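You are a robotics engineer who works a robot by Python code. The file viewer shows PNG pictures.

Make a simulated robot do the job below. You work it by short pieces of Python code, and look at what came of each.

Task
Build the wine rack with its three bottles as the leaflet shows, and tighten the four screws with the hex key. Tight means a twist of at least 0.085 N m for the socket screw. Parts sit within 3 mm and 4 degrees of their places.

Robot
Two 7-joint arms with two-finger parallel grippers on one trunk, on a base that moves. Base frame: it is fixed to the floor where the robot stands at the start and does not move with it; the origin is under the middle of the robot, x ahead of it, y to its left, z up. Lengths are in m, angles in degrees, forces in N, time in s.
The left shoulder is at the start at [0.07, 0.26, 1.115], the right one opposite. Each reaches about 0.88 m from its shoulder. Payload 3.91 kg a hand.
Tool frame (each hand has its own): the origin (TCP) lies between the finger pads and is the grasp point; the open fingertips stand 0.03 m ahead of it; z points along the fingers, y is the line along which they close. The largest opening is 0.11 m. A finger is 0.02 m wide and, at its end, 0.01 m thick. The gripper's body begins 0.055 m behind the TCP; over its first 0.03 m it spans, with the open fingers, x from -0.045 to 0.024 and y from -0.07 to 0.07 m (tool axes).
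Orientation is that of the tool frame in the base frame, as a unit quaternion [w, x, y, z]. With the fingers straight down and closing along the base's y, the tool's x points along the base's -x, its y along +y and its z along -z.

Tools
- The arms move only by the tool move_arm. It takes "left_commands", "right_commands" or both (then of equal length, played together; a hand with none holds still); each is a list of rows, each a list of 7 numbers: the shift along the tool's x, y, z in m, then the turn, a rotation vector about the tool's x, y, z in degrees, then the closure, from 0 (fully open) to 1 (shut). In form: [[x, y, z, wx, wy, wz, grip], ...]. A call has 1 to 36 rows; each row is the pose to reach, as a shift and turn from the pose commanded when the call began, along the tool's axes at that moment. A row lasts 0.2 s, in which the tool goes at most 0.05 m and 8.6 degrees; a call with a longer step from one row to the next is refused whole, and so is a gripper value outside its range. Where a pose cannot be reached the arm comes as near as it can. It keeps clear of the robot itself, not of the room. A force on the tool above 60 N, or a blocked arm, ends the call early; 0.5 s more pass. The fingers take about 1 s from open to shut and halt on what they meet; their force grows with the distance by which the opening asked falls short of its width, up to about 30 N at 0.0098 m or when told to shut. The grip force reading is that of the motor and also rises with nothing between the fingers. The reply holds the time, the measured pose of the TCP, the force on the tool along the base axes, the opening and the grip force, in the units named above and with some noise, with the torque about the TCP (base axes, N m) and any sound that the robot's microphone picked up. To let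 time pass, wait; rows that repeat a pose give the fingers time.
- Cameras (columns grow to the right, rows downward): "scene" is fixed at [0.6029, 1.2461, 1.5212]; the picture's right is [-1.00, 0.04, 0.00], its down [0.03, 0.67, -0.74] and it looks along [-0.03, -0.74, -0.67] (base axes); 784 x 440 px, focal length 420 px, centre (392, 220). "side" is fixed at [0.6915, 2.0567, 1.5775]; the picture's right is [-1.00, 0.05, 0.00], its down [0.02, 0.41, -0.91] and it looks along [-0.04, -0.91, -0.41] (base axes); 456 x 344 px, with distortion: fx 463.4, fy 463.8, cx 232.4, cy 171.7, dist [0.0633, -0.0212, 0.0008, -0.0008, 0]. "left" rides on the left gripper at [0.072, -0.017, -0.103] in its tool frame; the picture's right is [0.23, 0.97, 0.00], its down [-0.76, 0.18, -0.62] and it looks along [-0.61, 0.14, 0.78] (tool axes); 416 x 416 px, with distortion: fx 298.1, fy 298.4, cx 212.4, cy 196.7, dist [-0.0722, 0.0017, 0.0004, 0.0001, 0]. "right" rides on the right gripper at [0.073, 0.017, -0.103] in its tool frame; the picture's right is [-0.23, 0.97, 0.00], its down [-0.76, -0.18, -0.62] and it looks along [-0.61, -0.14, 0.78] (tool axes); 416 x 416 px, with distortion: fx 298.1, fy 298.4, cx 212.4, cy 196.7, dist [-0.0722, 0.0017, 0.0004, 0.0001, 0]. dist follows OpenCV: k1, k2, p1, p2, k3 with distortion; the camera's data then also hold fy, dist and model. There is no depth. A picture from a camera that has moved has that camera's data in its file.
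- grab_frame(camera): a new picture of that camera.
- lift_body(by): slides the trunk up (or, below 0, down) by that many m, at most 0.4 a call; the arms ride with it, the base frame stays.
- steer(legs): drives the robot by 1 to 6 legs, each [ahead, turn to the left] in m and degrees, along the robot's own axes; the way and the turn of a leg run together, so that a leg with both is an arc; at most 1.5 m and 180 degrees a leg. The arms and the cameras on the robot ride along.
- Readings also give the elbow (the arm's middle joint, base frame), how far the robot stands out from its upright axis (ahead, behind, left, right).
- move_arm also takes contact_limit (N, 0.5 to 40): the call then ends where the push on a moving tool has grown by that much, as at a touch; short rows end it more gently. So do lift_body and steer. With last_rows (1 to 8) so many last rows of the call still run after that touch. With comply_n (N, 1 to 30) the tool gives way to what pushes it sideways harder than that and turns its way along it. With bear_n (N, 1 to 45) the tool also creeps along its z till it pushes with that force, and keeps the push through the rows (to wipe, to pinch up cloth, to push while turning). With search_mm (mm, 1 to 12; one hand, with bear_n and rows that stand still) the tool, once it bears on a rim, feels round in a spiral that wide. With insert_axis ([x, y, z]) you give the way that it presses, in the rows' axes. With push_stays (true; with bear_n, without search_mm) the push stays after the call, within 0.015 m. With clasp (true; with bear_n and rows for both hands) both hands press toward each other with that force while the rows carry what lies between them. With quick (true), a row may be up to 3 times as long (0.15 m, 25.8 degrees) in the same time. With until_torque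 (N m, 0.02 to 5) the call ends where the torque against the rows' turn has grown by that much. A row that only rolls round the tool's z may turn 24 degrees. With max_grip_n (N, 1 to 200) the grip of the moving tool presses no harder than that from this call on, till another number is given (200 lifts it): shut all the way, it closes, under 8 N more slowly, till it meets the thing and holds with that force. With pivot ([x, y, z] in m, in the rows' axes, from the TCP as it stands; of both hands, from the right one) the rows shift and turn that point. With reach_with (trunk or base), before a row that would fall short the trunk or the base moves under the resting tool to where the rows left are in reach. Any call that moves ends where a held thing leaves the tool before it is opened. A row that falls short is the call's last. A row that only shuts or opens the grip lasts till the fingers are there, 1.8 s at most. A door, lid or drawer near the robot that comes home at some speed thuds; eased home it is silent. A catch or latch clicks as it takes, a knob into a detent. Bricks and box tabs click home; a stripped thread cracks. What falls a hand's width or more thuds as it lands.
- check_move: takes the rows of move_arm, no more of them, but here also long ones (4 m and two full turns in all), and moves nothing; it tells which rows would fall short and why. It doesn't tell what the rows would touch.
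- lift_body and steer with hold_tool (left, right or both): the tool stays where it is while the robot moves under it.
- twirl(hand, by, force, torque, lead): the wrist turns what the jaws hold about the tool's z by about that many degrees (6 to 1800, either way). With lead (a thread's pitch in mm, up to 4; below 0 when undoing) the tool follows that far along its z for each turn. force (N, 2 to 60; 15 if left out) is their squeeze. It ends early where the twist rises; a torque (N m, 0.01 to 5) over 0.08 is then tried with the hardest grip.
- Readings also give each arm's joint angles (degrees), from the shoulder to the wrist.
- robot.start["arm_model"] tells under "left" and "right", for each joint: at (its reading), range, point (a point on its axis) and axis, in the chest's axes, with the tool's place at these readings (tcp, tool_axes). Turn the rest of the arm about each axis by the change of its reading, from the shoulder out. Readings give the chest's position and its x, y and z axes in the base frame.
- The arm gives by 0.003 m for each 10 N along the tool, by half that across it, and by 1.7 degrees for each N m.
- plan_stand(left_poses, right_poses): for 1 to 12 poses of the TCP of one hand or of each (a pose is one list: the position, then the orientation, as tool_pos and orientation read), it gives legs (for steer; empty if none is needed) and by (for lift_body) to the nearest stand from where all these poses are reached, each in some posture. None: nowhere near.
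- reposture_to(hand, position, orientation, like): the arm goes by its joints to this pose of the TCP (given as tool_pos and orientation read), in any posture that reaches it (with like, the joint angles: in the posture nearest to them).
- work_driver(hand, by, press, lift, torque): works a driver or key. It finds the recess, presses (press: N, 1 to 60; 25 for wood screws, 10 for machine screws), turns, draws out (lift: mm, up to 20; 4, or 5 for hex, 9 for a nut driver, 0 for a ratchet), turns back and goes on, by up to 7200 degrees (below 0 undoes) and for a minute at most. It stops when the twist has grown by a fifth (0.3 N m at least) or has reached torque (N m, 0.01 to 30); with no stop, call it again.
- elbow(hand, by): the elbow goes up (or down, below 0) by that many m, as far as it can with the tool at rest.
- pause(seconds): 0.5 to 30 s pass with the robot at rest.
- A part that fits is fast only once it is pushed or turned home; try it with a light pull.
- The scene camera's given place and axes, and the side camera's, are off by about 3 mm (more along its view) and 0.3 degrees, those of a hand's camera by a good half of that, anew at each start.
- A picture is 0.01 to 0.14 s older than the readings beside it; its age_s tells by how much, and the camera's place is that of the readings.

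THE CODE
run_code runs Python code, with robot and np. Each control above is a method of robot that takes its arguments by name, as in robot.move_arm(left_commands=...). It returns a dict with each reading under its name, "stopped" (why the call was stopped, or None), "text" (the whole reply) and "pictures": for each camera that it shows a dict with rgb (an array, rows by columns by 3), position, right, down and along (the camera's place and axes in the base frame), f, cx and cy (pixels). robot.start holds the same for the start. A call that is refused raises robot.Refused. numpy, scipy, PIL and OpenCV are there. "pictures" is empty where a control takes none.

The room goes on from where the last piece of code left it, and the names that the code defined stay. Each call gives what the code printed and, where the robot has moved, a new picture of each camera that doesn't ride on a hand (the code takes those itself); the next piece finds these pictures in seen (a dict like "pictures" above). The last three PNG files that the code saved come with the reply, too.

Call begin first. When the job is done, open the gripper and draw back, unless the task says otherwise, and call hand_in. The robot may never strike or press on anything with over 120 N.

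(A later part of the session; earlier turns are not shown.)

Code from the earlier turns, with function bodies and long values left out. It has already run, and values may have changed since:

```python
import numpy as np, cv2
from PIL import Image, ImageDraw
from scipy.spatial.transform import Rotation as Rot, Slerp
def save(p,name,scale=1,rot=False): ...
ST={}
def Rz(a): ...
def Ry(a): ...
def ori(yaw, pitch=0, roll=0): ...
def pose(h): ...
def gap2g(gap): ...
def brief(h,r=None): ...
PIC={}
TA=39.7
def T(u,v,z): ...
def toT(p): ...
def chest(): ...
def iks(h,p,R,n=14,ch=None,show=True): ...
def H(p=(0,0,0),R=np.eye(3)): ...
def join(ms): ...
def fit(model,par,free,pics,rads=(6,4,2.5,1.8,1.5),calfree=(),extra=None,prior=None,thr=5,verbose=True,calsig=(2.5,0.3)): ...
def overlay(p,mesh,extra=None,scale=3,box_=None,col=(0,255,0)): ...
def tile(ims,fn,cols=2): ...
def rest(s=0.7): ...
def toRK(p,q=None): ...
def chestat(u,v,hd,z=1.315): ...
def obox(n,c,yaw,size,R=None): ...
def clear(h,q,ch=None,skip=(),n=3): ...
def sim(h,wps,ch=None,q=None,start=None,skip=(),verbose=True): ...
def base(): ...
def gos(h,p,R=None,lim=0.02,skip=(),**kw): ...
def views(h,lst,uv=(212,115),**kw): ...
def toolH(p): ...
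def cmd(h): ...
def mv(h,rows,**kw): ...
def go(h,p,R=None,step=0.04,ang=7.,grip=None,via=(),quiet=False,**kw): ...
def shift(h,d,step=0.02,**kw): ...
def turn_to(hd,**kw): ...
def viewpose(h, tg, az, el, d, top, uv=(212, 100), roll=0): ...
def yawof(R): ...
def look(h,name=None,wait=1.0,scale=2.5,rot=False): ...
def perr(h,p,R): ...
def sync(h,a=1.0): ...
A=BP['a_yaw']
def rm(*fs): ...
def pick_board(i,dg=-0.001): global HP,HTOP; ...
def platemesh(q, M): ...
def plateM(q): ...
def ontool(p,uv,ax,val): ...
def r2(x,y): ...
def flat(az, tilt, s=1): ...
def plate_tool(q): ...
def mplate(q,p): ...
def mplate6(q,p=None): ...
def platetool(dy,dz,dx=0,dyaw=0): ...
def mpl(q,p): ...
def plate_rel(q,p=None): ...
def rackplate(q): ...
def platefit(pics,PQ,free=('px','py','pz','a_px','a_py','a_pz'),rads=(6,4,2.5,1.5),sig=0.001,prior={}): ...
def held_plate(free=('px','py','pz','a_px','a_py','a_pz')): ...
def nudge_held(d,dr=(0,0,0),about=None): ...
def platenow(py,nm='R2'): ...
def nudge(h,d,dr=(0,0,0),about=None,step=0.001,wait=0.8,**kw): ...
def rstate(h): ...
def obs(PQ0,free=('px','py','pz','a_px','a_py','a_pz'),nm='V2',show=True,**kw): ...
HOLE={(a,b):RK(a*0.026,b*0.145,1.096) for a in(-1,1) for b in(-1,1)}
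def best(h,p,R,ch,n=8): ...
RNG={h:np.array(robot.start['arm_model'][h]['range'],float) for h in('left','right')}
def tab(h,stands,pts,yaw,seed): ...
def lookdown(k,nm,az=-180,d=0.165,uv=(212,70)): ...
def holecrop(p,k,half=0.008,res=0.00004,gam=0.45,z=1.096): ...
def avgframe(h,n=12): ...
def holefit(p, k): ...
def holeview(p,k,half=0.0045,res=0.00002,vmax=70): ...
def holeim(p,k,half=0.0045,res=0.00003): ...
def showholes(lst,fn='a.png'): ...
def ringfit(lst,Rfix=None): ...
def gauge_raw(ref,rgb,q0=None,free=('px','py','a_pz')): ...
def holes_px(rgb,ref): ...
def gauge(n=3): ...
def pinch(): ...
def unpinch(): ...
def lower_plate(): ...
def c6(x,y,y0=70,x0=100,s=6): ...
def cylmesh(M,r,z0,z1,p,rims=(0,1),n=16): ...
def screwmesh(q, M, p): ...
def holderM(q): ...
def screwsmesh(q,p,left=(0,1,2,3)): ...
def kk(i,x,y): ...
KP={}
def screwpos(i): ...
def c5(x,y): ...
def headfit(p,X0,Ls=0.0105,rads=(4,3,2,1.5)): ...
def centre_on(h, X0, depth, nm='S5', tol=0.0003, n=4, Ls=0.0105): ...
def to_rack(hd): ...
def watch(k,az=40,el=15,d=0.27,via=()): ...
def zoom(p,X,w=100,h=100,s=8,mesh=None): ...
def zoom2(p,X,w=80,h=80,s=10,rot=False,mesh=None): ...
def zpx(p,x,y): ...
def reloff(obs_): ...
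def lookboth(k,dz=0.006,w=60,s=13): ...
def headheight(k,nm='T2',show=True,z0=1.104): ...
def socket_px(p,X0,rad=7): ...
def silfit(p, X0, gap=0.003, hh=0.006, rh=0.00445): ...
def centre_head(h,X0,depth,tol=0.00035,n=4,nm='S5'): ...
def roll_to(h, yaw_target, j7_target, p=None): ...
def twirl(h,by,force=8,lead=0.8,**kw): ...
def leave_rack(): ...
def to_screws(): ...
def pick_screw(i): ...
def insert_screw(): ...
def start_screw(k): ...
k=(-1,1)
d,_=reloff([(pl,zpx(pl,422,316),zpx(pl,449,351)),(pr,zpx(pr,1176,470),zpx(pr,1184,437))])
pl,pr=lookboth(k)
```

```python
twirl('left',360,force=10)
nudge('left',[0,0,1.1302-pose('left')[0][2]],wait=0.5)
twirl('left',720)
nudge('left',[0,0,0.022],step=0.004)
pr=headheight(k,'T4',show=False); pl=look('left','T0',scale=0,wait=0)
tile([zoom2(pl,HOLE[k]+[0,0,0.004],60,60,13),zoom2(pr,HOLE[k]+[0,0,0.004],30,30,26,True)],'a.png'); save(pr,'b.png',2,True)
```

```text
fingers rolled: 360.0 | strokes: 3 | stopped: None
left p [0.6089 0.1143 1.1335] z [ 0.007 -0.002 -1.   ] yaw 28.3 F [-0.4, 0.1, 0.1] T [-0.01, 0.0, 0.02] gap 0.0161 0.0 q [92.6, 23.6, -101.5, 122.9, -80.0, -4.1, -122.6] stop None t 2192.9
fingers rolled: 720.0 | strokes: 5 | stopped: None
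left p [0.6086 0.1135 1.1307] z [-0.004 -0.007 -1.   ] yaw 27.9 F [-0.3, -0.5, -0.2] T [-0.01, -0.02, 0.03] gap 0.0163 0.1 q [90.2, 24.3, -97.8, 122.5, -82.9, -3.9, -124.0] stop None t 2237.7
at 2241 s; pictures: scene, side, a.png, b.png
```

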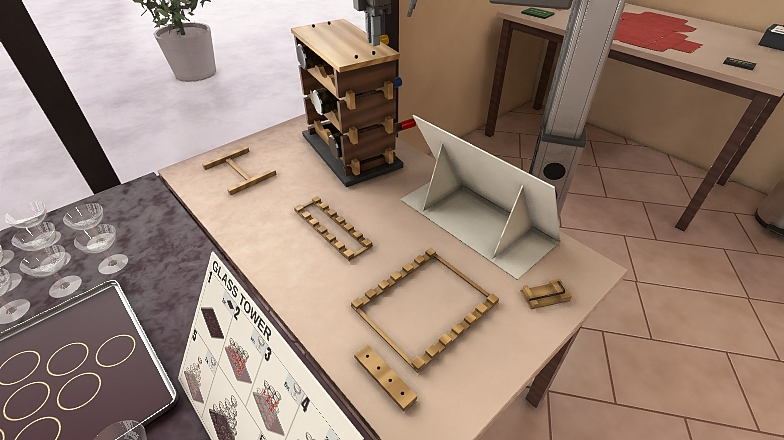

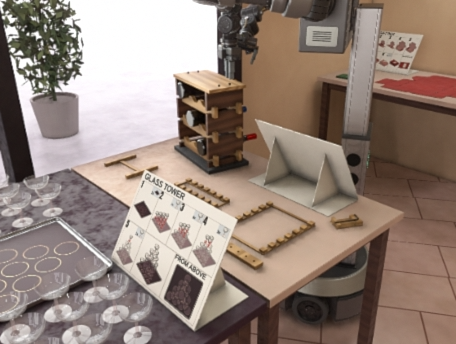

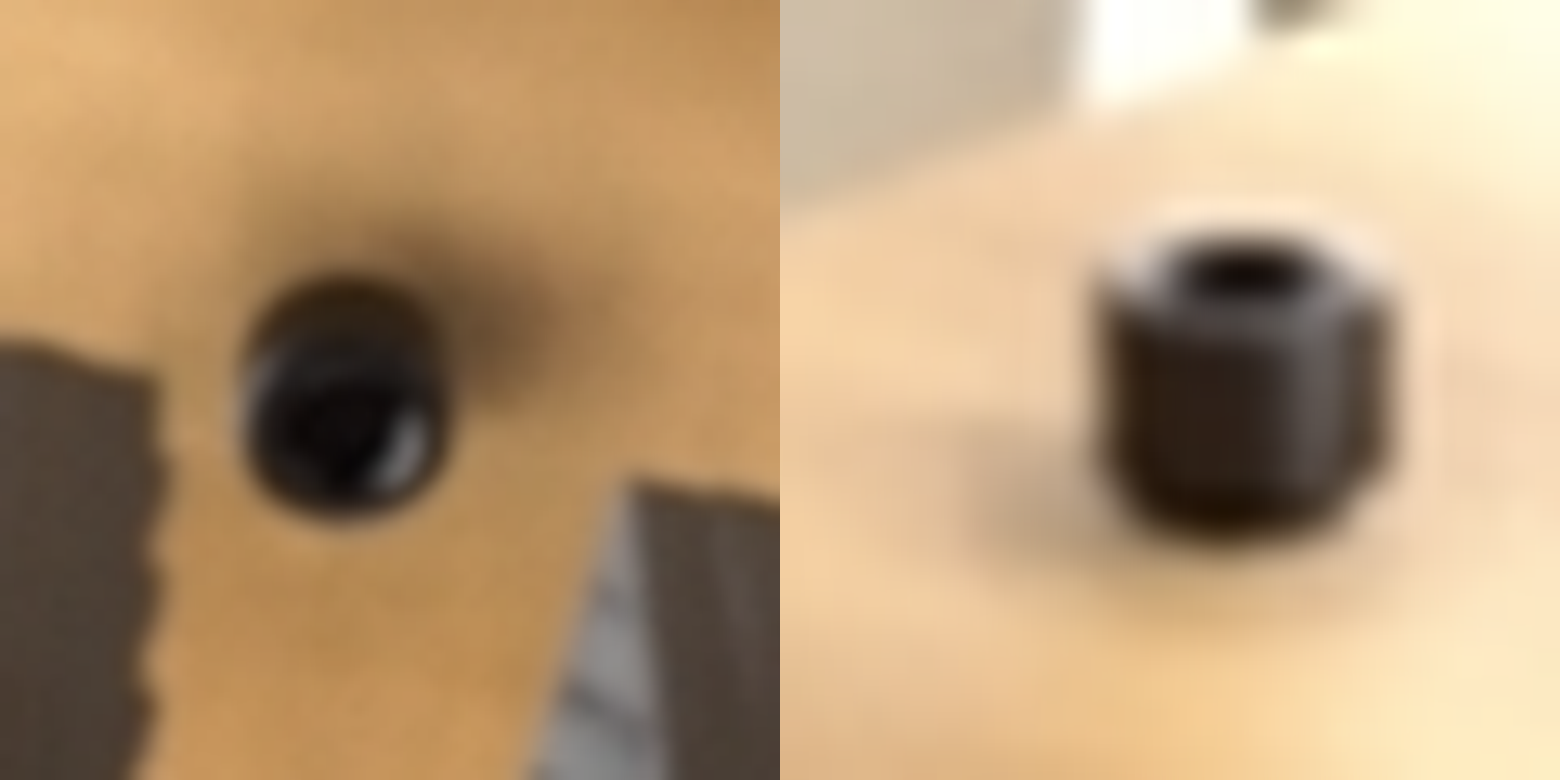

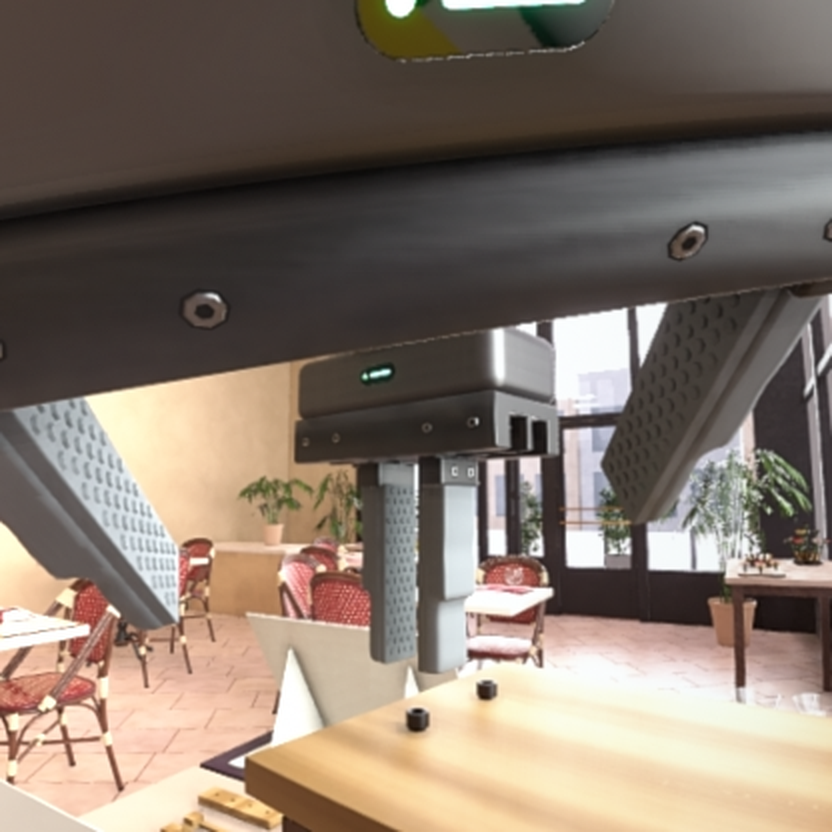

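```python
leave_rack()
KC=T(0.5505,0.3865,0.740); KA=TA-27.2; kd=Rz(KA)@np.array([1.,0,0])
obox('kholder',T(0.58,0.357,0.7285),KA,(0.10,0.056,0.017))
def keygrasp(s=0.058,roll=0,side=1,over=0.004):
    # side=+1: camera toward the tip; roll: top of the hand away from the leaflet
    R=ori(KA+(180 if side>0 else 0),0); R=Rot.from_rotvec(-kd*np.radians(roll)).as_matrix()@R
    return KC+kd*s-R[:,2]*(0.03-over),R
for hd in(-30,-15,0):
  ch=chestat(0.196,-0.015,hd,1.42)
  for side in(1,-1):
    for roll in(0,30):
        p_,R_=keygrasp(roll=roll,side=side); s=iks('left',p_,R_,n=8,ch=ch,show=False)
        print(hd,side,roll,toT(p_-R_[:,2]*0.1).round(3))
        for sol in s[:3]:
            q_=sol if isinstance(sol,np.ndarray) else [x for x in sol if hasattr(x,'__len__') and len(x)==7][0]
            print('     ',np.round(q_),round(float(np.min(np.minimum(q_-RNG['left'][:,0],RNG['left'][:,1]-q_)))),clear('left',q_,ch,skip=('kholder',),n=1))
```

```text
-30 1 0 [0.602 0.36  0.866]
      [ 16.  68. -94.  87. -14. -18. -81.] 53 [(0.028, 'leaflet', 'wrist')]
      [  3.  -7.  72.  86.  25. -79.  87.] 16 [(-0.063, 'leaflet', 'fore')]
      [ 25.  -1.  99.  80.  60. -62.  26.] 22 [(-0.011, 'leaflet', 'fore')]
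-30 1 30 [0.631 0.416 0.849]
      [ 16.  64. -99.  61.  -4.  34. -82.] 48 [(0.058, 'table', 'body')]
      [   7.   11.   77.   59.   23. -101.   83.] 14 [(-0.039, 'leaflet', 'fore')]
      [   6.   13.   94.   54.  -42. -100.  134.] 15 [(-0.007, 'leaflet', 'fore')]
-30 -1 0 [0.602 0.36  0.866]
      [ 14.  68. -90.  87. -15. -18.  97.] 57 [(0.028, 'leaflet', 'wrist')]
      [-30.  43.   2.  83. -48. -35.  58.] 36 [(0.028, 'leaflet', 'wrist')]
      [-25.  55. -21.  85. -37. -27.  72.] 41 [(0.028, 'leaflet', 'wrist')]
-30 -1 30 [0.631 0.416 0.849]
      [ 12.  64. -91.  60. -10.  33.  93.] 56 [(0.058, 'table', 'body')]
      [ -8.  53. -26.  47. -59.  17.  51.] 25 [(0.058, 'table', 'body')]
      [   6.   10.   82.   61.    6. -101.  -84.] 14 [(-0.033, 'leaflet', 'fore')]
-15 1 0 [0.602 0.36  0.866]
      [ 33.  57. -94.  82. -32. -20. -88.] 52 [(0.028, 'leaflet', 'wrist')]
      [  3.  -6.  44.  82.  31. -78.  93.] 17 [(-0.053, 'leaflet', 'fore')]
      [ -2.  -3.  43.  84.   2. -80. 123.] 20 [(-0.03, 'leaflet', 'fore')]
-15 1 30 [0.631 0.416 0.849]
      [  36.   52. -101.   54.  -30.   32.  -97.] 46 [(0.058, 'table', 'body')]
      [ 15.   8.  56.  54.  28. -98.  85.] 17 [(-0.019, 'leaflet', 'fore')]
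      [ 13.   9.  69.  54. -31. -98. 133.] 17 [(0.013, 'leaflet', 'fore')]
-15 -1 0 [0.602 0.36  0.866]
      [ 30.  57. -88.  82. -34. -21.  90.] 50 [(0.028, 'leaflet', 'wrist')]
      [ -4.  43. -18.  78. -55. -41.  58.] 29 [(0.028, 'leaflet', 'wrist')]
      [  1.  -5.  43.  83.  22. -79. -77.] 18 [(-0.05, 'leaflet', 'fore')]
-15 -1 30 [0.631 0.416 0.849]
      [ 32.  52. -92.  52. -37.  30.  77.] 47 [(0.058, 'table', 'body')]
      [  19.   11.   54.   45.   54.  -94. -119.] 21 [(-0.016, 'leaflet', 'fore')]
      [ 21.  45. -47.  35. -67.  11.  46.] 17 [(0.058, 'table', 'body')]
0 1 0 [0.602 0.36  0.866]
      [ 45.  41. -97.  71. -43. -19. -94.] 41 [(0.028, 'leaflet', 'wrist')]
      [  8.  -5.  23.  72.  34. -76.  98.] 18 [(-0.051, 'leaflet', 'fore')]
      [  5.  -1.  19.  75.  11. -79. 123.] 22 [(-0.03, 'leaflet', 'fore')]
0 1 30 [0.631 0.416 0.849]
      [  48.   31. -113.   33.  -41.   40. -104.] 31 [(0.058, 'table', 'body')]
      [ 27.   5.  40.  38.  34. -89.  84.] 26 [(0.007, 'leaflet', 'fore')]
      [ 22.   7.  45.  43. -17. -92. 128.] 23 [(0.035, 'leaflet', 'fore')]
0 -1 0 [0.602 0.36  0.866]
      [ 41.  41. -89.  70. -45. -21.  83.] 39 [(0.028, 'leaflet', 'wrist')]
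      [ 15.  32. -28.  66. -59. -48.  48.] 25 [(0.028, 'leaflet', 'wrist')]
      [  5.  -1.  20.  75.  14. -79. -60.] 22 [(-0.033, 'leaflet', 'fore')]
0 -1 30 [0.631 0.416 0.849]
      [  47.   29. -108.   29.  -47.   39.   70.] 27 [(0.058, 'table', 'body')]
      [  33.    7.   45.   29.   48.  -82. -110.] 27 [(0.019, 'leaflet', 'fore')]
      [ 26.  18.  35.  23. -52. -77. -17.] 21 [(0.058, 'table', 'body')]
at 2255 s; pictures: scene, side
```

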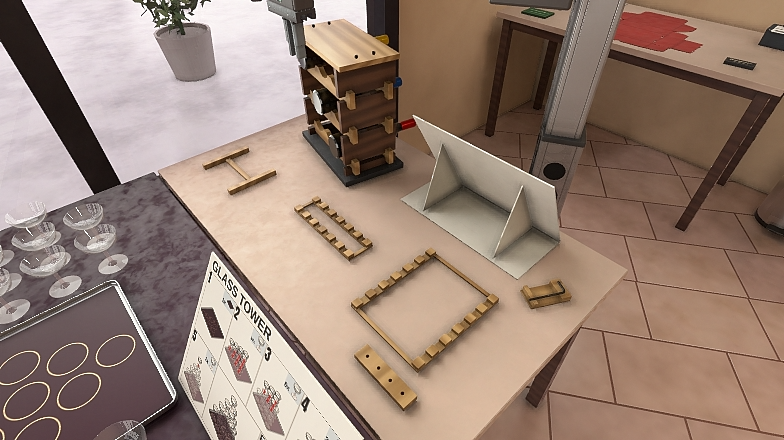

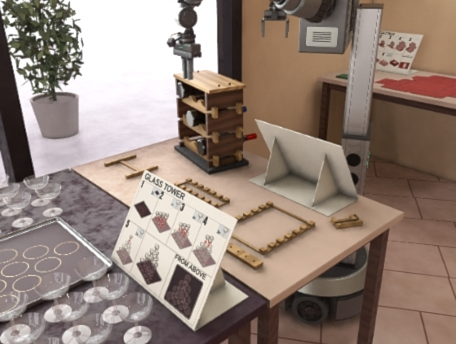

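```python
turn_to(-25); print(toT(pose('left')[0]),toT(pose('right')[0])); brief('left')
gos('left',T(0.78,0.38,0.92),ori(TA-170,10),via=[(T(0.82,0.30,1.05),ori(TA-160,0))],quiet=True,lim=0.05,grip=0); brief('left')
tipP=KC+kd*0.093
po,Ro=viewpose('left',tipP-kd*0.01,KA+180,35,0.13,1,uv=(212,70))
print(toT(po),Ro[:,2],yawof(Ro)-TA); sim('left',[(po,Ro)])
po2,Ro2=viewpose('left',KC+kd*0.045,KA+180,75,0.17,1,uv=(212,80)); print(toT(po2)); sim('left',[(po2,Ro2)])
```

```text
base [  0.198  -0.018 -24.5  ] None
[0.8222 0.1396 1.2014] [ 0.3436 -0.5658  1.2375]
left p [0.5434 0.6326 1.2014] z [ 0.     0.003 -1.   ] yaw -104.8 F [-0.4, 0.6, 0.7] T [0.0, 0.02, -0.01] gap 0.0163 0.1 q [115.4, 50.2, -123.6, 103.8, -73.0, 12.2, 20.8] stop None t 2258.2
left p [0.3572 0.7883 0.9188] z [-0.108 -0.131 -0.985] yaw -130.4 F [-0.1, 0.5, 0.4] T [-0.03, -0.05, -0.02] gap 0.1101 0.0 q [71.5, 64.6, -123.3, 71.5, -46.5, 13.7, -44.1] stop None t 2261.3
[0.6545 0.3337 0.7107] [-0.9227 -0.1993 -0.3301] -31.922721494548984
  -> [0.655 0.334 0.711] [  44.   21. -147.   22.    1.   89.  145.] elb [0.63 0.21 1.16] marg 0 err 0.353 (0.025, 'rails', 'body')
[0.6364 0.343  0.7776]
  -> [0.636 0.343 0.778] [ 37.  42. -92.  46. -69.  -2.  79.] elb [0.63 0.32 1.19] marg 15 err 0.0 (0.061, 'rails', 'body')
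at 2261 s; pictures: scene, side
```

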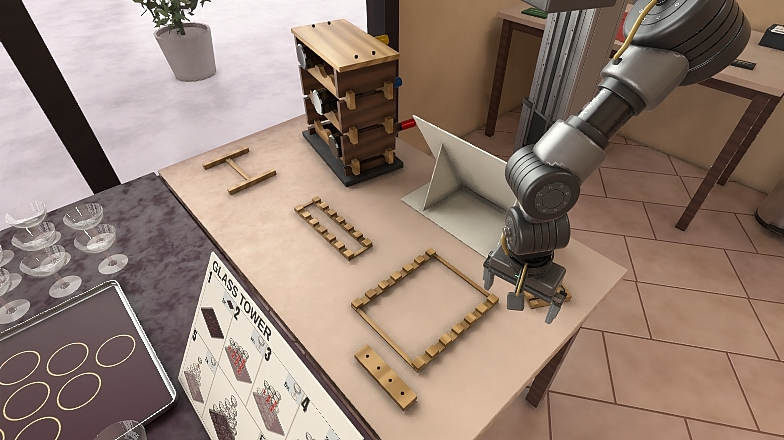

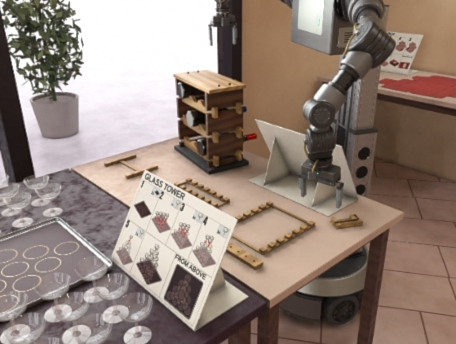

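```python
done=views('left',[('K3',tipP,KA+180,12,0.17)],uv=(212,120),lim=0.03)
p=avgframe('left',6); p['rgb']=p['rgbf'].round().astype('uint8'); PIC['K3']=p
im=zoom2(p,tipP-kd*0.004,40,40,20); im=Image.fromarray((((np.array(im)/255.)**0.55)*255).astype('uint8'))
tile([im,Image.fromarray(p['rgb'][40:240,110:310]).resize((800,800),Image.LANCZOS)],'a.png')
ims=[]
for n,X in(('K0',tipP),('K2',KP['short end']),('K1',KP['short end'])):
    im=zoom2(PIC[n],X,30,30,19); ims.append(Image.fromarray((((np.array(im)/255.)**0.55)*255).astype('uint8')))
tile(ims,'b.png',3)
```

```text
K3 [0.638 0.338 0.788] [  51.   56. -123.   80.  -32.   -7.  -67.] [(0.057, 'leaflet', 'wrist')]
at 2265 s; pictures: scene, side, a.png, b.png
```

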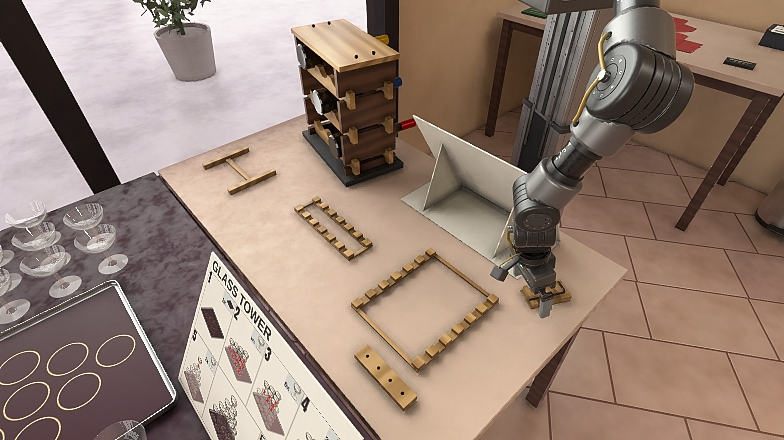

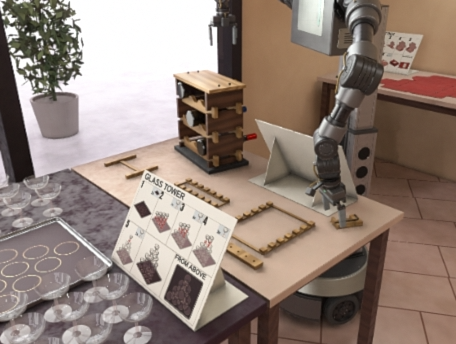

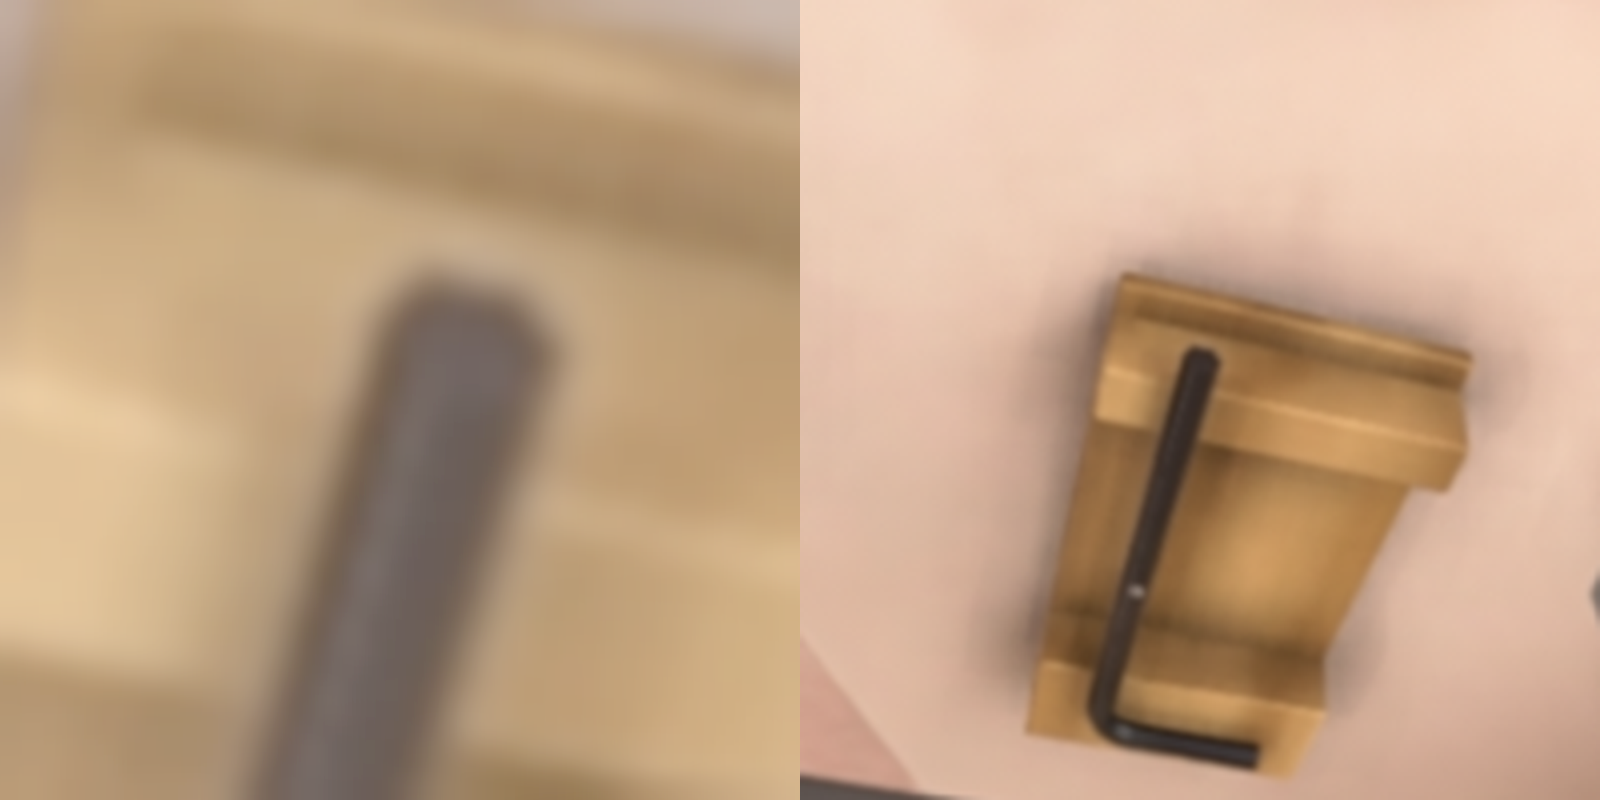

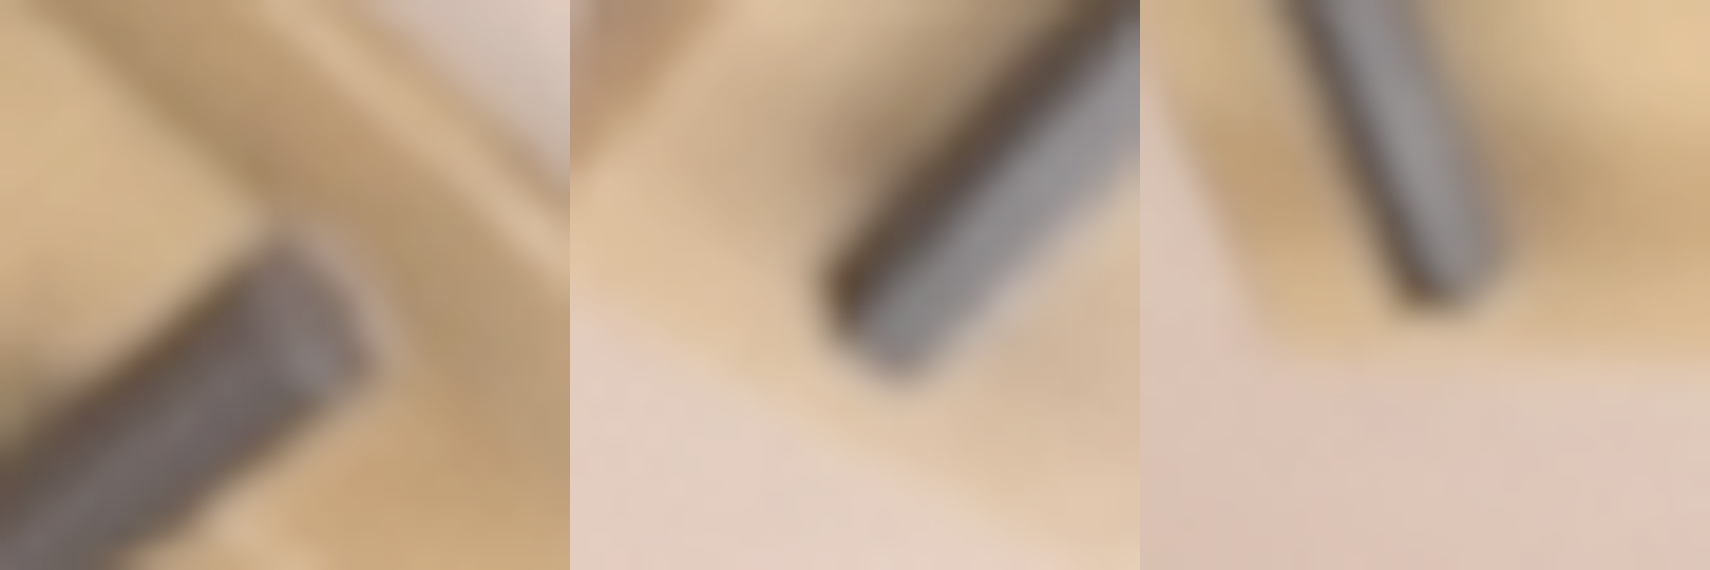

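```python
def keyparts(M,q,p):   # key frame: origin at the corner of the axes, z along the long arm, x along the short arm
    Ms=M@H((0,0,0),Ry(90))
    return join([cylmesh(M,q['rk'],0.008,q['L'],p,rims=(1,)),cylmesh(Ms,q['rk'],0.008,q['S'],p,rims=(1,))])
def keyflat(q):
    d=Rz(q['a_yaw'])@np.array([1.,0,0]); x=Rz(q['a_yaw']-90)@np.array([1.,0,0]); return H((q['X'],q['Y'],q['Z']),np.array([x,np.cross(d,x),d]).T)
def mkey(q,p): return keyparts(keyflat(q),q,p)
mkey.perpic=True
KQ=dict(X=KC[0],Y=KC[1],Z=0.740,a_yaw=KA,L=0.093,S=0.033,rk=0.0023)
KQ=fit(mkey,KQ,list(KQ),[PIC['K%d'%i] for i in range(4)],rads=(4,3,2,1.5))
KC=np.array([KQ['X'],KQ['Y'],KQ['Z']]); KA=KQ['a_yaw']; kd=Rz(KA)@np.array([1.,0,0]); print(toT(KC),KA-TA)
pg,Rg=keygrasp(0.060,30,1)
gos('left',pg-Rg[:,2]*0.025,Rg,via=[(pg-Rg[:,2]*0.06,Rg)],quiet=True,grip=gap2g(0.016),lim=0.012,skip=('kholder',),step=0.015); rest(); brief('left')
print(perr('left',pg-Rg[:,2]*0.025,Rg),clear('left',ST['left_joint angles']))
p=look('left','K4',scale=0); overlay(p,mkey(KQ,p),scale=4,box_=(100,0,340,240)).save('a.png')
```

```text
fit X=0.1778(+-0.13) Y=0.6496(+-0.13) Z=0.7393(+-0.12) a_yaw=11.7655(+-0.10) L=0.0914(+-0.24) S=0.0350(+-0.47) rk=0.0025(+-0.03)
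  n/med [(99, 0.16), (104, 0.27), (81, 0.76), (70, 0.16)] {}
[0.5517 0.3862 0.7393] -27.934511956429063
left p [0.2336 0.6849 0.7834] z [ 0.106 -0.492 -0.864] yaw -168.6 F [0.5, -0.6, -0.4] T [0.0, 0.03, 0.0] gap 0.0155 0.0 q [32.8, 62.0, -116.7, 61.6, -3.4, 34.6, -80.1] stop None t 2267.3
(array([-2.0764,  2.2044,  0.1943]), array([0.1049, 0.3227, 0.1435])) [(0.079, 'table', 'body'), (0.095, 'kholder', 'body'), (0.102, 'leaflet', 'body')]
at 2268 s; pictures: scene, side, a.png
```

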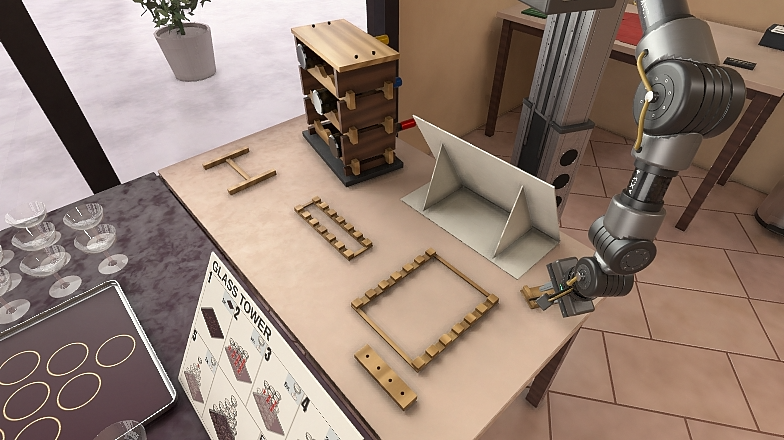

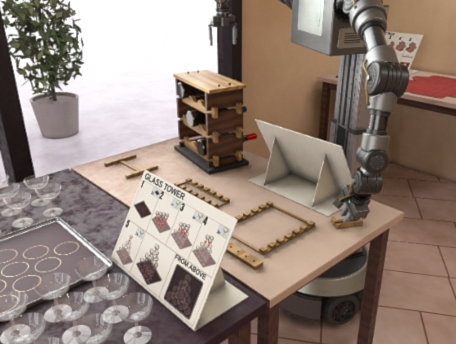

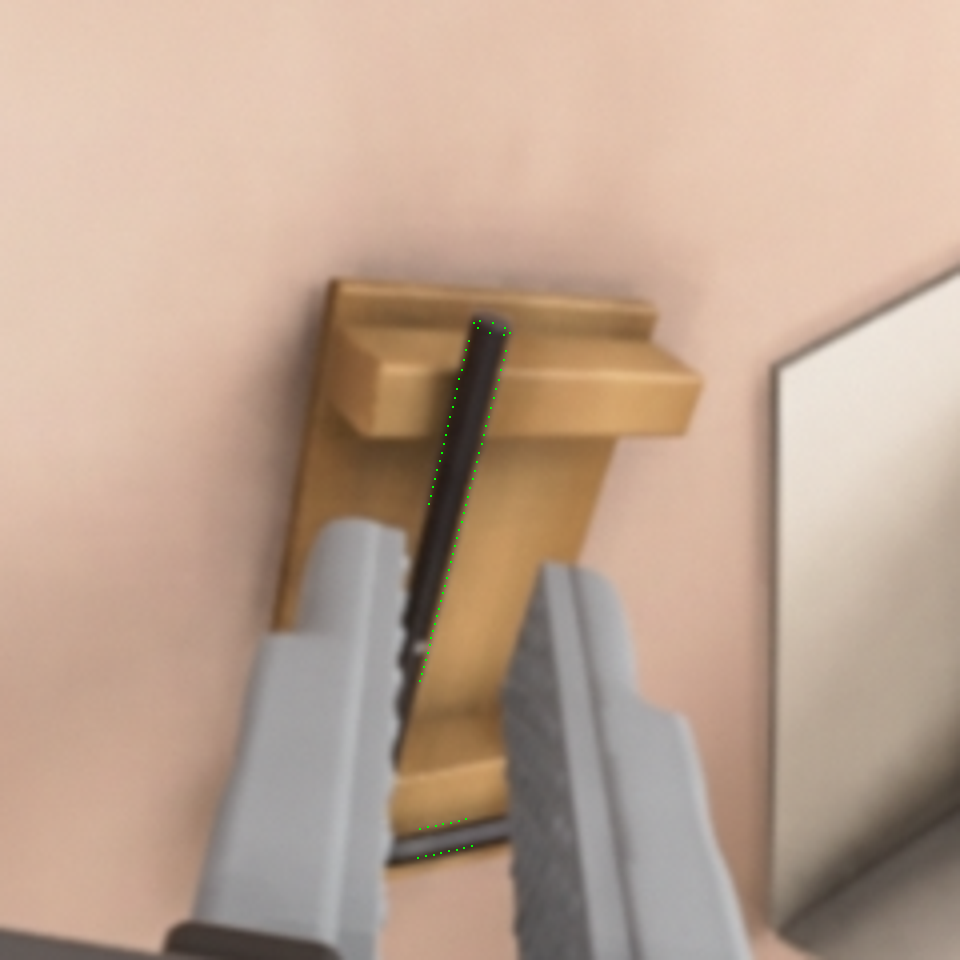

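```python
pg,Rg=keygrasp(0.058,30,1,over=0.0045)
def servo(h,p,R,n=3,gain=0.7,tol=0.7,**kw):
    for i in range(n):
        e,er=perr(h,p,R); print('err',e.round(1),er.round(2))
        if np.abs(e).max()<tol and np.abs(er).max()<0.35: return
        pc,Rc_=cmd(h); go(h,pc+gain*e/1000,Rot.from_rotvec(gain*er,degrees=True).as_matrix()@Rc_,step=0.002,quiet=True,**kw); rest(0.7)
    e,er=perr(h,p,R); print('err',e.round(1),er.round(2))
sync('left'); go('left',pg-Rg[:,2]*0.012,Rg,step=0.003,quiet=True); rest(); servo('left',pg-Rg[:,2]*0.012,Rg,n=2)
r=shift('left',Rg[:,2]*0.012,step=0.0015,quiet=True,contact_limit=3); print(r['stopped']); rest(); servo('left',pg,Rg,n=2); brief('left')
p=look('left','K4',scale=0); overlay(p,mkey(KQ,p),scale=4,box_=(100,0,340,240)).save('a.png')
q=fit(mkey,KQ,['X','Y'],[p],rads=(4,3,2,1.5),verbose=False); print((np.linalg.inv(toolH(p))@keyflat(q)@[0,0,0.058,1])[:3]*1000)
```

```text
err [ 0.8 -1.2  0.3] [ 0.17 -0.26  0.24]
err [-0.5 -0.1 -0.3] [ 0.18 -0.33 -0.26]
None
err [ 0.5 -0.2 -1.1] [ 0.19 -0.31 -0.31]
err [1.5 0.2 1.2] [-0.29  0.28 -0.35]
err [-1.1  0.6  0.5] [-0.37  0.16  0.12]
left p [0.2334 0.6736 0.7603] z [ 0.102 -0.483 -0.87 ] yaw -168.4 F [0.3, 0.5, -0.5] T [-0.01, 0.0, -0.01] gap 0.0155 0.1 q [29.7, 58.6, -115.3, 57.7, -1.9, 34.4, -79.2] stop None t 2277.2
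[-0.7548  0.3928 25.1418]
at 2278 s; pictures: scene, side, a.png
```

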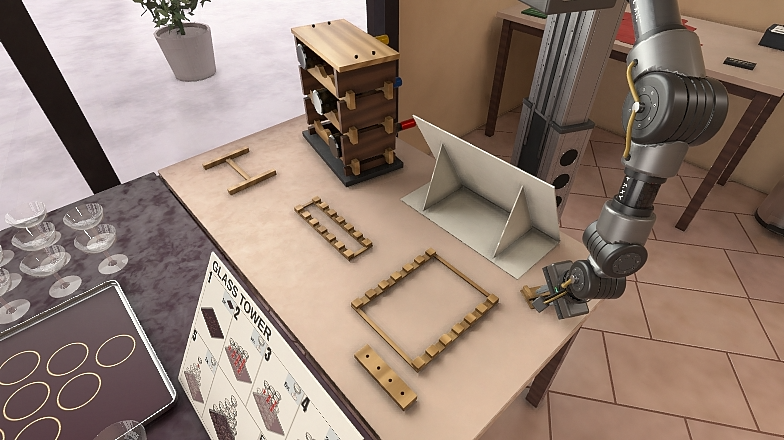

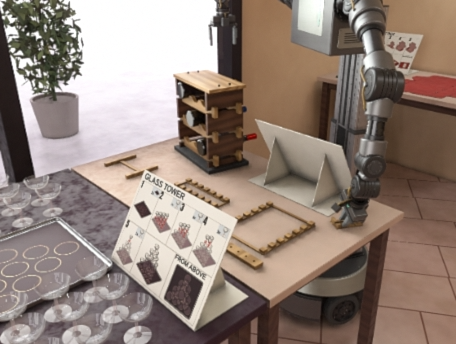

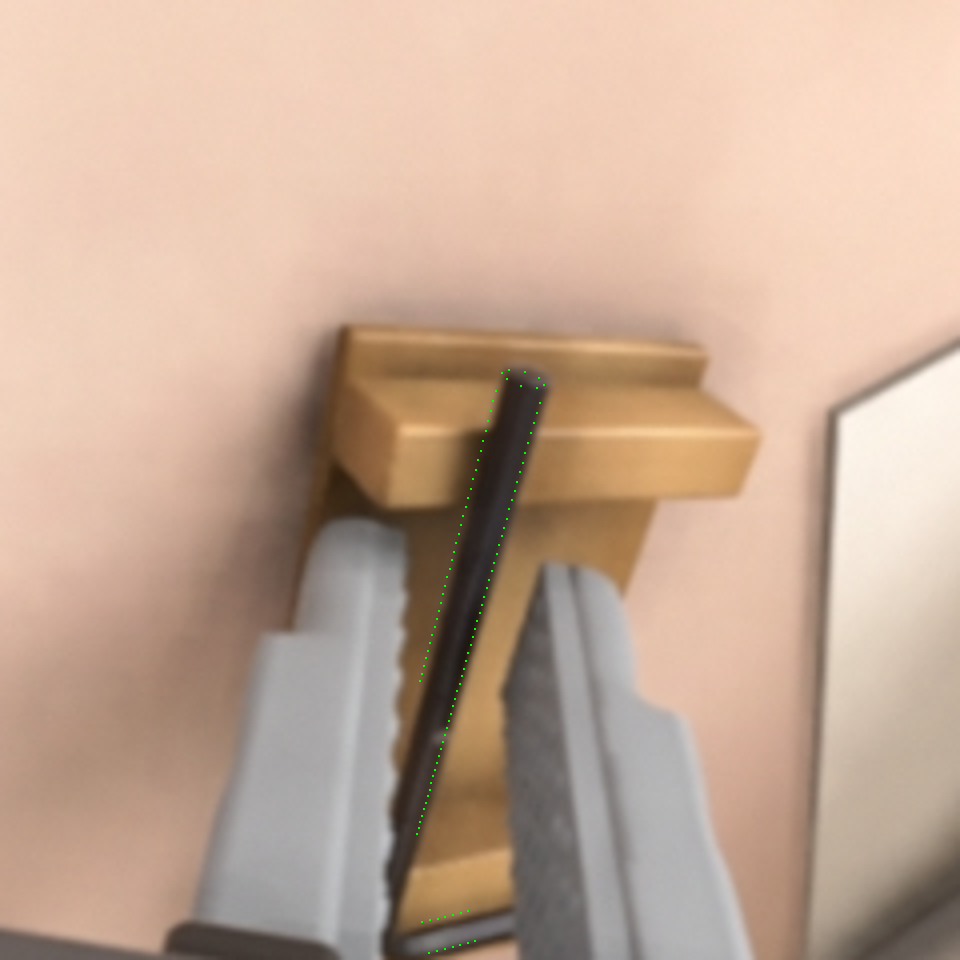

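```python
r=mv('left',[[0,0,0,0,0,0,g] for g in [0.89,0.92,0.94,0.96,0.98,1,1,1]],max_grip_n=200); rest(); brief('left')
p1=look('left','K5',scale=0); KEYPICK=(cmd('left')[0].copy(),cmd('left')[1].copy(),p1['tool'])
r=shift('left',[0,0,0.012],step=0.002,quiet=True,contact_limit=4); print(r['stopped']); rest(); brief('left')
p2=look('left','K6',scale=0)
r=shift('left',Rz(KA)@np.array([0,0.02,0.05]),step=0.008,quiet=True); rest(); brief('left')
p3=look('left','K7',scale=0)
tile([Image.fromarray(p['rgb'][60:250,150:290]).resize((560,760),Image.LANCZOS) for p in(p1,p2,p3)],'a.png',3)
```

```text
left p [0.2325 0.675  0.7604] z [ 0.102 -0.494 -0.863] yaw -168.5 F [-0.7, -0.9, 0.7] T [0.01, 0.01, -0.01] gap 0.005 7.5 q [29.4, 58.3, -115.2, 56.7, -1.8, 35.5, -79.1] stop None t 2286.4
None
left p [0.2323 0.6745 0.7734] z [ 0.104 -0.492 -0.864] yaw -168.5 F [-0.1, 0.3, -0.2] T [-0.02, 0.0, 0.0] gap 0.005 7.5 q [31.2, 60.5, -115.8, 60.8, -2.9, 33.8, -79.7] stop None t 2289.7
left p [0.2296 0.694  0.8234] z [ 0.104 -0.492 -0.864] yaw -168.5 F [0.4, 0.5, -1.1] T [0.03, 0.02, 0.02] gap 0.005 7.8 q [38.0, 68.6, -117.6, 70.1, -8.1, 32.8, -82.9] stop None t 2293.1
at 2294 s; pictures: scene, side, a.png
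```

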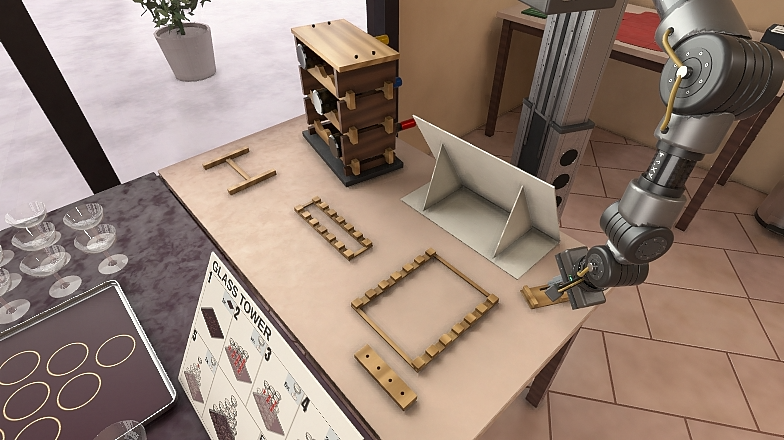

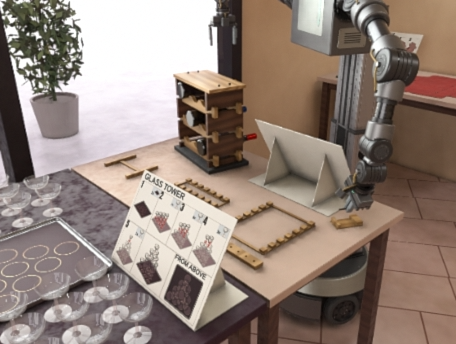

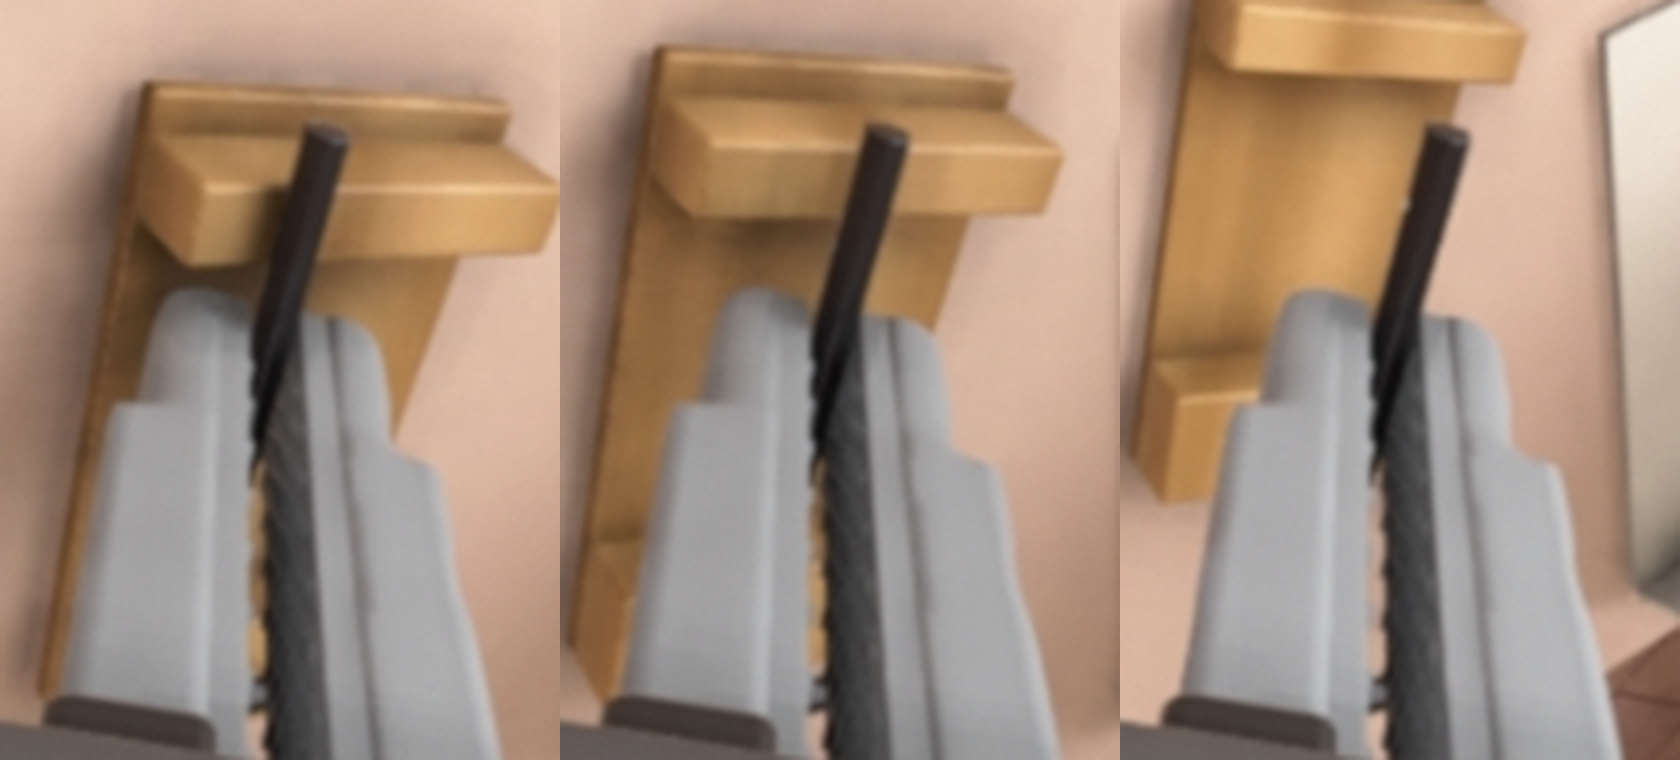

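```python
MK_L=np.linalg.inv(toolH(p1))@keyflat(fit(mkey,KQ,['X','Y'],[p1],rads=(4,3,2,1.5),verbose=False)); print(MK_L.round(4))
def keyH(c,az):
    d=Rz(az)@np.array([1.,0,0]); x=Rz(az-90)@np.array([1.,0,0]); return H(c,np.array([x,np.cross(d,x),d]).T)
DEP=0.036   # how deep the short arm lies behind the right fingertips
MK_R=H((0,0,0.03-DEP))      # key frame in the right tool: same axes
def sols(h,M,ch,n=10):
    s=iks(h,M[:3,3],M[:3,:3],n=n,ch=ch,show=False); out=[]
    for sol in s:
        q_=sol if isinstance(sol,np.ndarray) else [x for x in sol if hasattr(x,'__len__') and len(x)==7][0]
        out.append((np.round(q_).astype(int).tolist(),round(float(np.min(np.minimum(q_-RNG[h][:,0],RNG[h][:,1]-q_)))),clear(h,q_,ch,n=1)[0]))
    return out
for hd,c_,az in [(-24.5,T(0.68,-0.16,1.21),35),(-10,T(0.69,-0.05,1.21),45),(-10,T(0.69,-0.05,1.21),65)]:
    ch=chestat(0.197,-0.017,hd,1.425); K=keyH(c_,TA+az); print(hd,az)
    for o in sols('left',K@np.linalg.inv(MK_L),ch)[:2]: print('  L',o)
    for o in sols('right',K@np.linalg.inv(MK_R),ch)[:2]: print('  R',o)
```

```text
[[ 0.0022 -0.0022  1.     -0.0584]
 [ 0.8635 -0.5043 -0.003   0.0003]
 [ 0.5043  0.8635  0.0008  0.0251]
 [ 0.      0.      0.      1.    ]]
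-24.5 35
  L ([107, 30, -105, 124, -63, -18, 62], 20, (0.254, 'plate', 'body'))
  L ([130, 16, -143, 125, -26, -16, 66], 4, (0.254, 'plate', 'body'))
  R ([49, 25, -84, 113, 14, -22, -42], 31, (0.035, 'plate', 'fore'))
  R ([24, 13, -43, 113, -21, -22, -55], 31, (0.015, 'plate', 'fore'))
-10 45
  L ([106, 28, -103, 124, -62, -17, 58], 20, (0.266, 'leaflet', 'body'))
  L ([130, 13, -144, 124, -22, -15, 63], 3, (0.266, 'leaflet', 'body'))
  R ([45, 26, -81, 117, 17, -26, -47], 27, (0.011, 'plate', 'upper'))
  R ([23, 15, -46, 117, -13, -26, -57], 27, (-0.012, 'plate', 'fore'))
-10 65
  L ([115, 18, -113, 129, -66, -21, 93], 15, (0.258, 'leaflet', 'body'))
  R ([58, 30, -89, 109, 7, -2, -31], 35, (0.052, 'plate', 'fore'))
  R ([26, 12, -31, 108, -46, -7, -49], 35, (-0.022, 'plate', 'fore'))
at 2294 s; pictures: none, as the robot has not moved
```

```python
def keyV(c,phi): 
    x=Rz(phi)@np.array([1.,0,0]); z=np.array([0,0,-1.]); return H(c,np.array([x,np.cross(z,x),z]).T)
ch=chest(); hd=base()[2]
for c_,phi in [(T(0.68,-0.16,1.19),hd+5),(T(0.68,-0.16,1.19),hd-10),(T(0.66,-0.17,1.19),hd+20)]:
    K=keyV(c_,TA+phi); print(round(phi))
    for o in sols('left',K@np.linalg.inv(MK_L),ch)[:3]: print('  L',o)
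    for o in sols('right',K@np.linalg.inv(MK_R),ch)[:2]: print('  R',o)
    for o in sols('right',H((0,0,0.07))@K@np.linalg.inv(MK_R),ch)[:2]: print('  R up',o)
```

```text
-20
  L ([28, 45, -69, 115, 11, -2, 42], 29, (0.071, 'leaflet', 'cam'))
  L ([2, 15, -7, 114, -46, -6, 27], 30, (0.036, 'leaflet', 'fore'))
  R ([107, -13, -114, 79, -66, 22, -2], 10, (0.159, 'plate', 'body'))
  R up ([117, -13, -113, 80, -65, 31, -1], 10, (0.224, 'plate', 'body'))
-35
  L ([33, 46, -66, 107, -3, 15, 47], 37, (0.101, 'leaflet', 'cam'))
  L ([19, 37, -37, 107, -28, 14, 39], 37, (0.078, 'leaflet', 'upper'))
  L ([62, 45, -114, 106, 32, 13, 59], 33, (0.101, 'leaflet', 'cam'))
  R ([107, -13, -113, 79, -66, 22, 13], 10, (0.161, 'plate', 'body'))
  R up ([117, -13, -113, 80, -65, 31, 14], 10, (0.225, 'plate', 'body'))
-5
  L ([19, 37, -70, 122, 29, -18, 25], 22, (0.038, 'leaflet', 'cam'))
  L ([5, 29, -45, 122, 8, -17, 21], 22, (0.038, 'leaflet', 'cam'))
  L ([-9, 4, -10, 121, -31, -18, 14], 23, (0.038, 'leaflet', 'cam'))
  R ([108, -10, -113, 86, -65, 19, -13], 13, (0.153, 'plate', 'body'))
  R up ([117, -10, -112, 87, -64, 28, -12], 13, (0.219, 'plate', 'body'))
at 2294 s; pictures: none, as the robot has not moved
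```

```python
KH=keyV(T(0.69,-0.19,1.20),TA+hd-10); ML=KH@np.linalg.inv(MK_L)
azL=np.degrees(np.arctan2(ML[1,2],ML[0,2])); print(azL-TA, toT(ML[:3,3]), ML[:3,0])
wps=[(T(0.74,0.38,0.95),ori(TA-190,0)),(T(0.80,0.20,1.10),ori(TA-130,0)),(T(0.76,0.0,1.15),ori(azL,0))]
Rmid=Rot.from_matrix(ori(azL,0)); Rmid=(Rmid*Rot.from_rotvec(0.5*(Rmid.inv()*Rot.from_matrix(ML[:3,:3])).as_rotvec())).as_matrix()
w2=[(T(0.73,-0.10,1.15),Rmid),(ML[:3,3],ML[:3,:3])]
sim('left',wps+w2)
```

```text
-94.3126103348218 [ 0.6918 -0.1649  1.1416] [ 0.002   0.0024 -1.    ]
  -> [0.74 0.38 0.95] [  60.   79. -101.   94.  -49.   -8.  -63.] elb [0.6  0.49 1.37] marg 31 err 0.0 (0.089, 'leaflet', 'body')
  -> [0.8 0.2 1.1] [ 82.  63. -92. 104. -82.  -5.  25.] elb [0.69 0.4  1.4 ] marg 2 err 0.0 (0.141, 'leaflet', 'body')
  -> [ 0.76 -0.    1.15] [  98.   35. -105.  106.  -78.    3.   91.] elb [0.75 0.23 1.46] marg 1 err 0.0 (0.236, 'leaflet', 'body')
  -> [ 0.73 -0.1   1.15] [ 79.  49. -93. 114. -38.  -5.  78.] elb [0.72 0.32 1.37] marg 12 err 0.0 (0.217, 'leaflet', 'cam')
  -> [ 0.692 -0.165  1.142] [ 47.  44. -83. 105.   8.  13.  53.] elb [0.67 0.32 1.23] marg 30 err 0.0 (0.114, 'leaflet', 'cam')
at 2294 s; pictures: none, as the robot has not moved
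```

```python
for p_,R_ in wps+w2:
    gos('left',p_,R_,quiet=True,lim=0.04,step=0.03,ang=5)
rest(); brief('left')
p=look('left','K8',scale=0)
tile([Image.fromarray(p_['rgb'][60:250,150:290]).resize((560,760),Image.LANCZOS) for p_ in(p3,p)],'a.png',2)
MR=KH@np.linalg.inv(MK_R); print(toT(MR[:3,3]),yawof(MR[:3,:3])-TA)
sim('right',[(T(0.45,-0.45,1.27),ori(TA+100,0)),(MR[:3,3]+[0,0,0.075],MR[:3,:3]),(MR[:3,3],MR[:3,:3])])
```

```text
left p [0.6358 0.3164 1.1394] z [ 0.584 -0.812 -0.001] yaw -54.3 F [-0.3, 0.3, -0.3] T [-0.03, -0.01, -0.02] gap 0.005 8.4 q [53.0, 44.2, -95.0, 104.4, 17.1, 13.0, 56.2] stop None t 2308.4
[ 0.69  -0.19   1.194] -214.60000000000002
  -> [ 0.45 -0.45  1.27] [ 127.   44. -118.  132.  -72.   19.   50.] elb [ 0.27 -0.6   1.59] marg 4 err 0.0 (0.198, 'plate', 'body')
  -> [ 0.69  -0.19   1.269] [ 118.  -10. -116.   79.  -64.   33.   11.] elb [ 0.49 -0.33  1.59] marg 13 err 0.0 (0.224, 'plate', 'body')
  -> [ 0.69  -0.19   1.194] [ 110.  -11. -118.   80.  -62.   25.   12.] elb [ 0.51 -0.34  1.54] marg 12 err 0.0 (0.159, 'plate', 'body')
at 2309 s; pictures: scene, side, a.png
```

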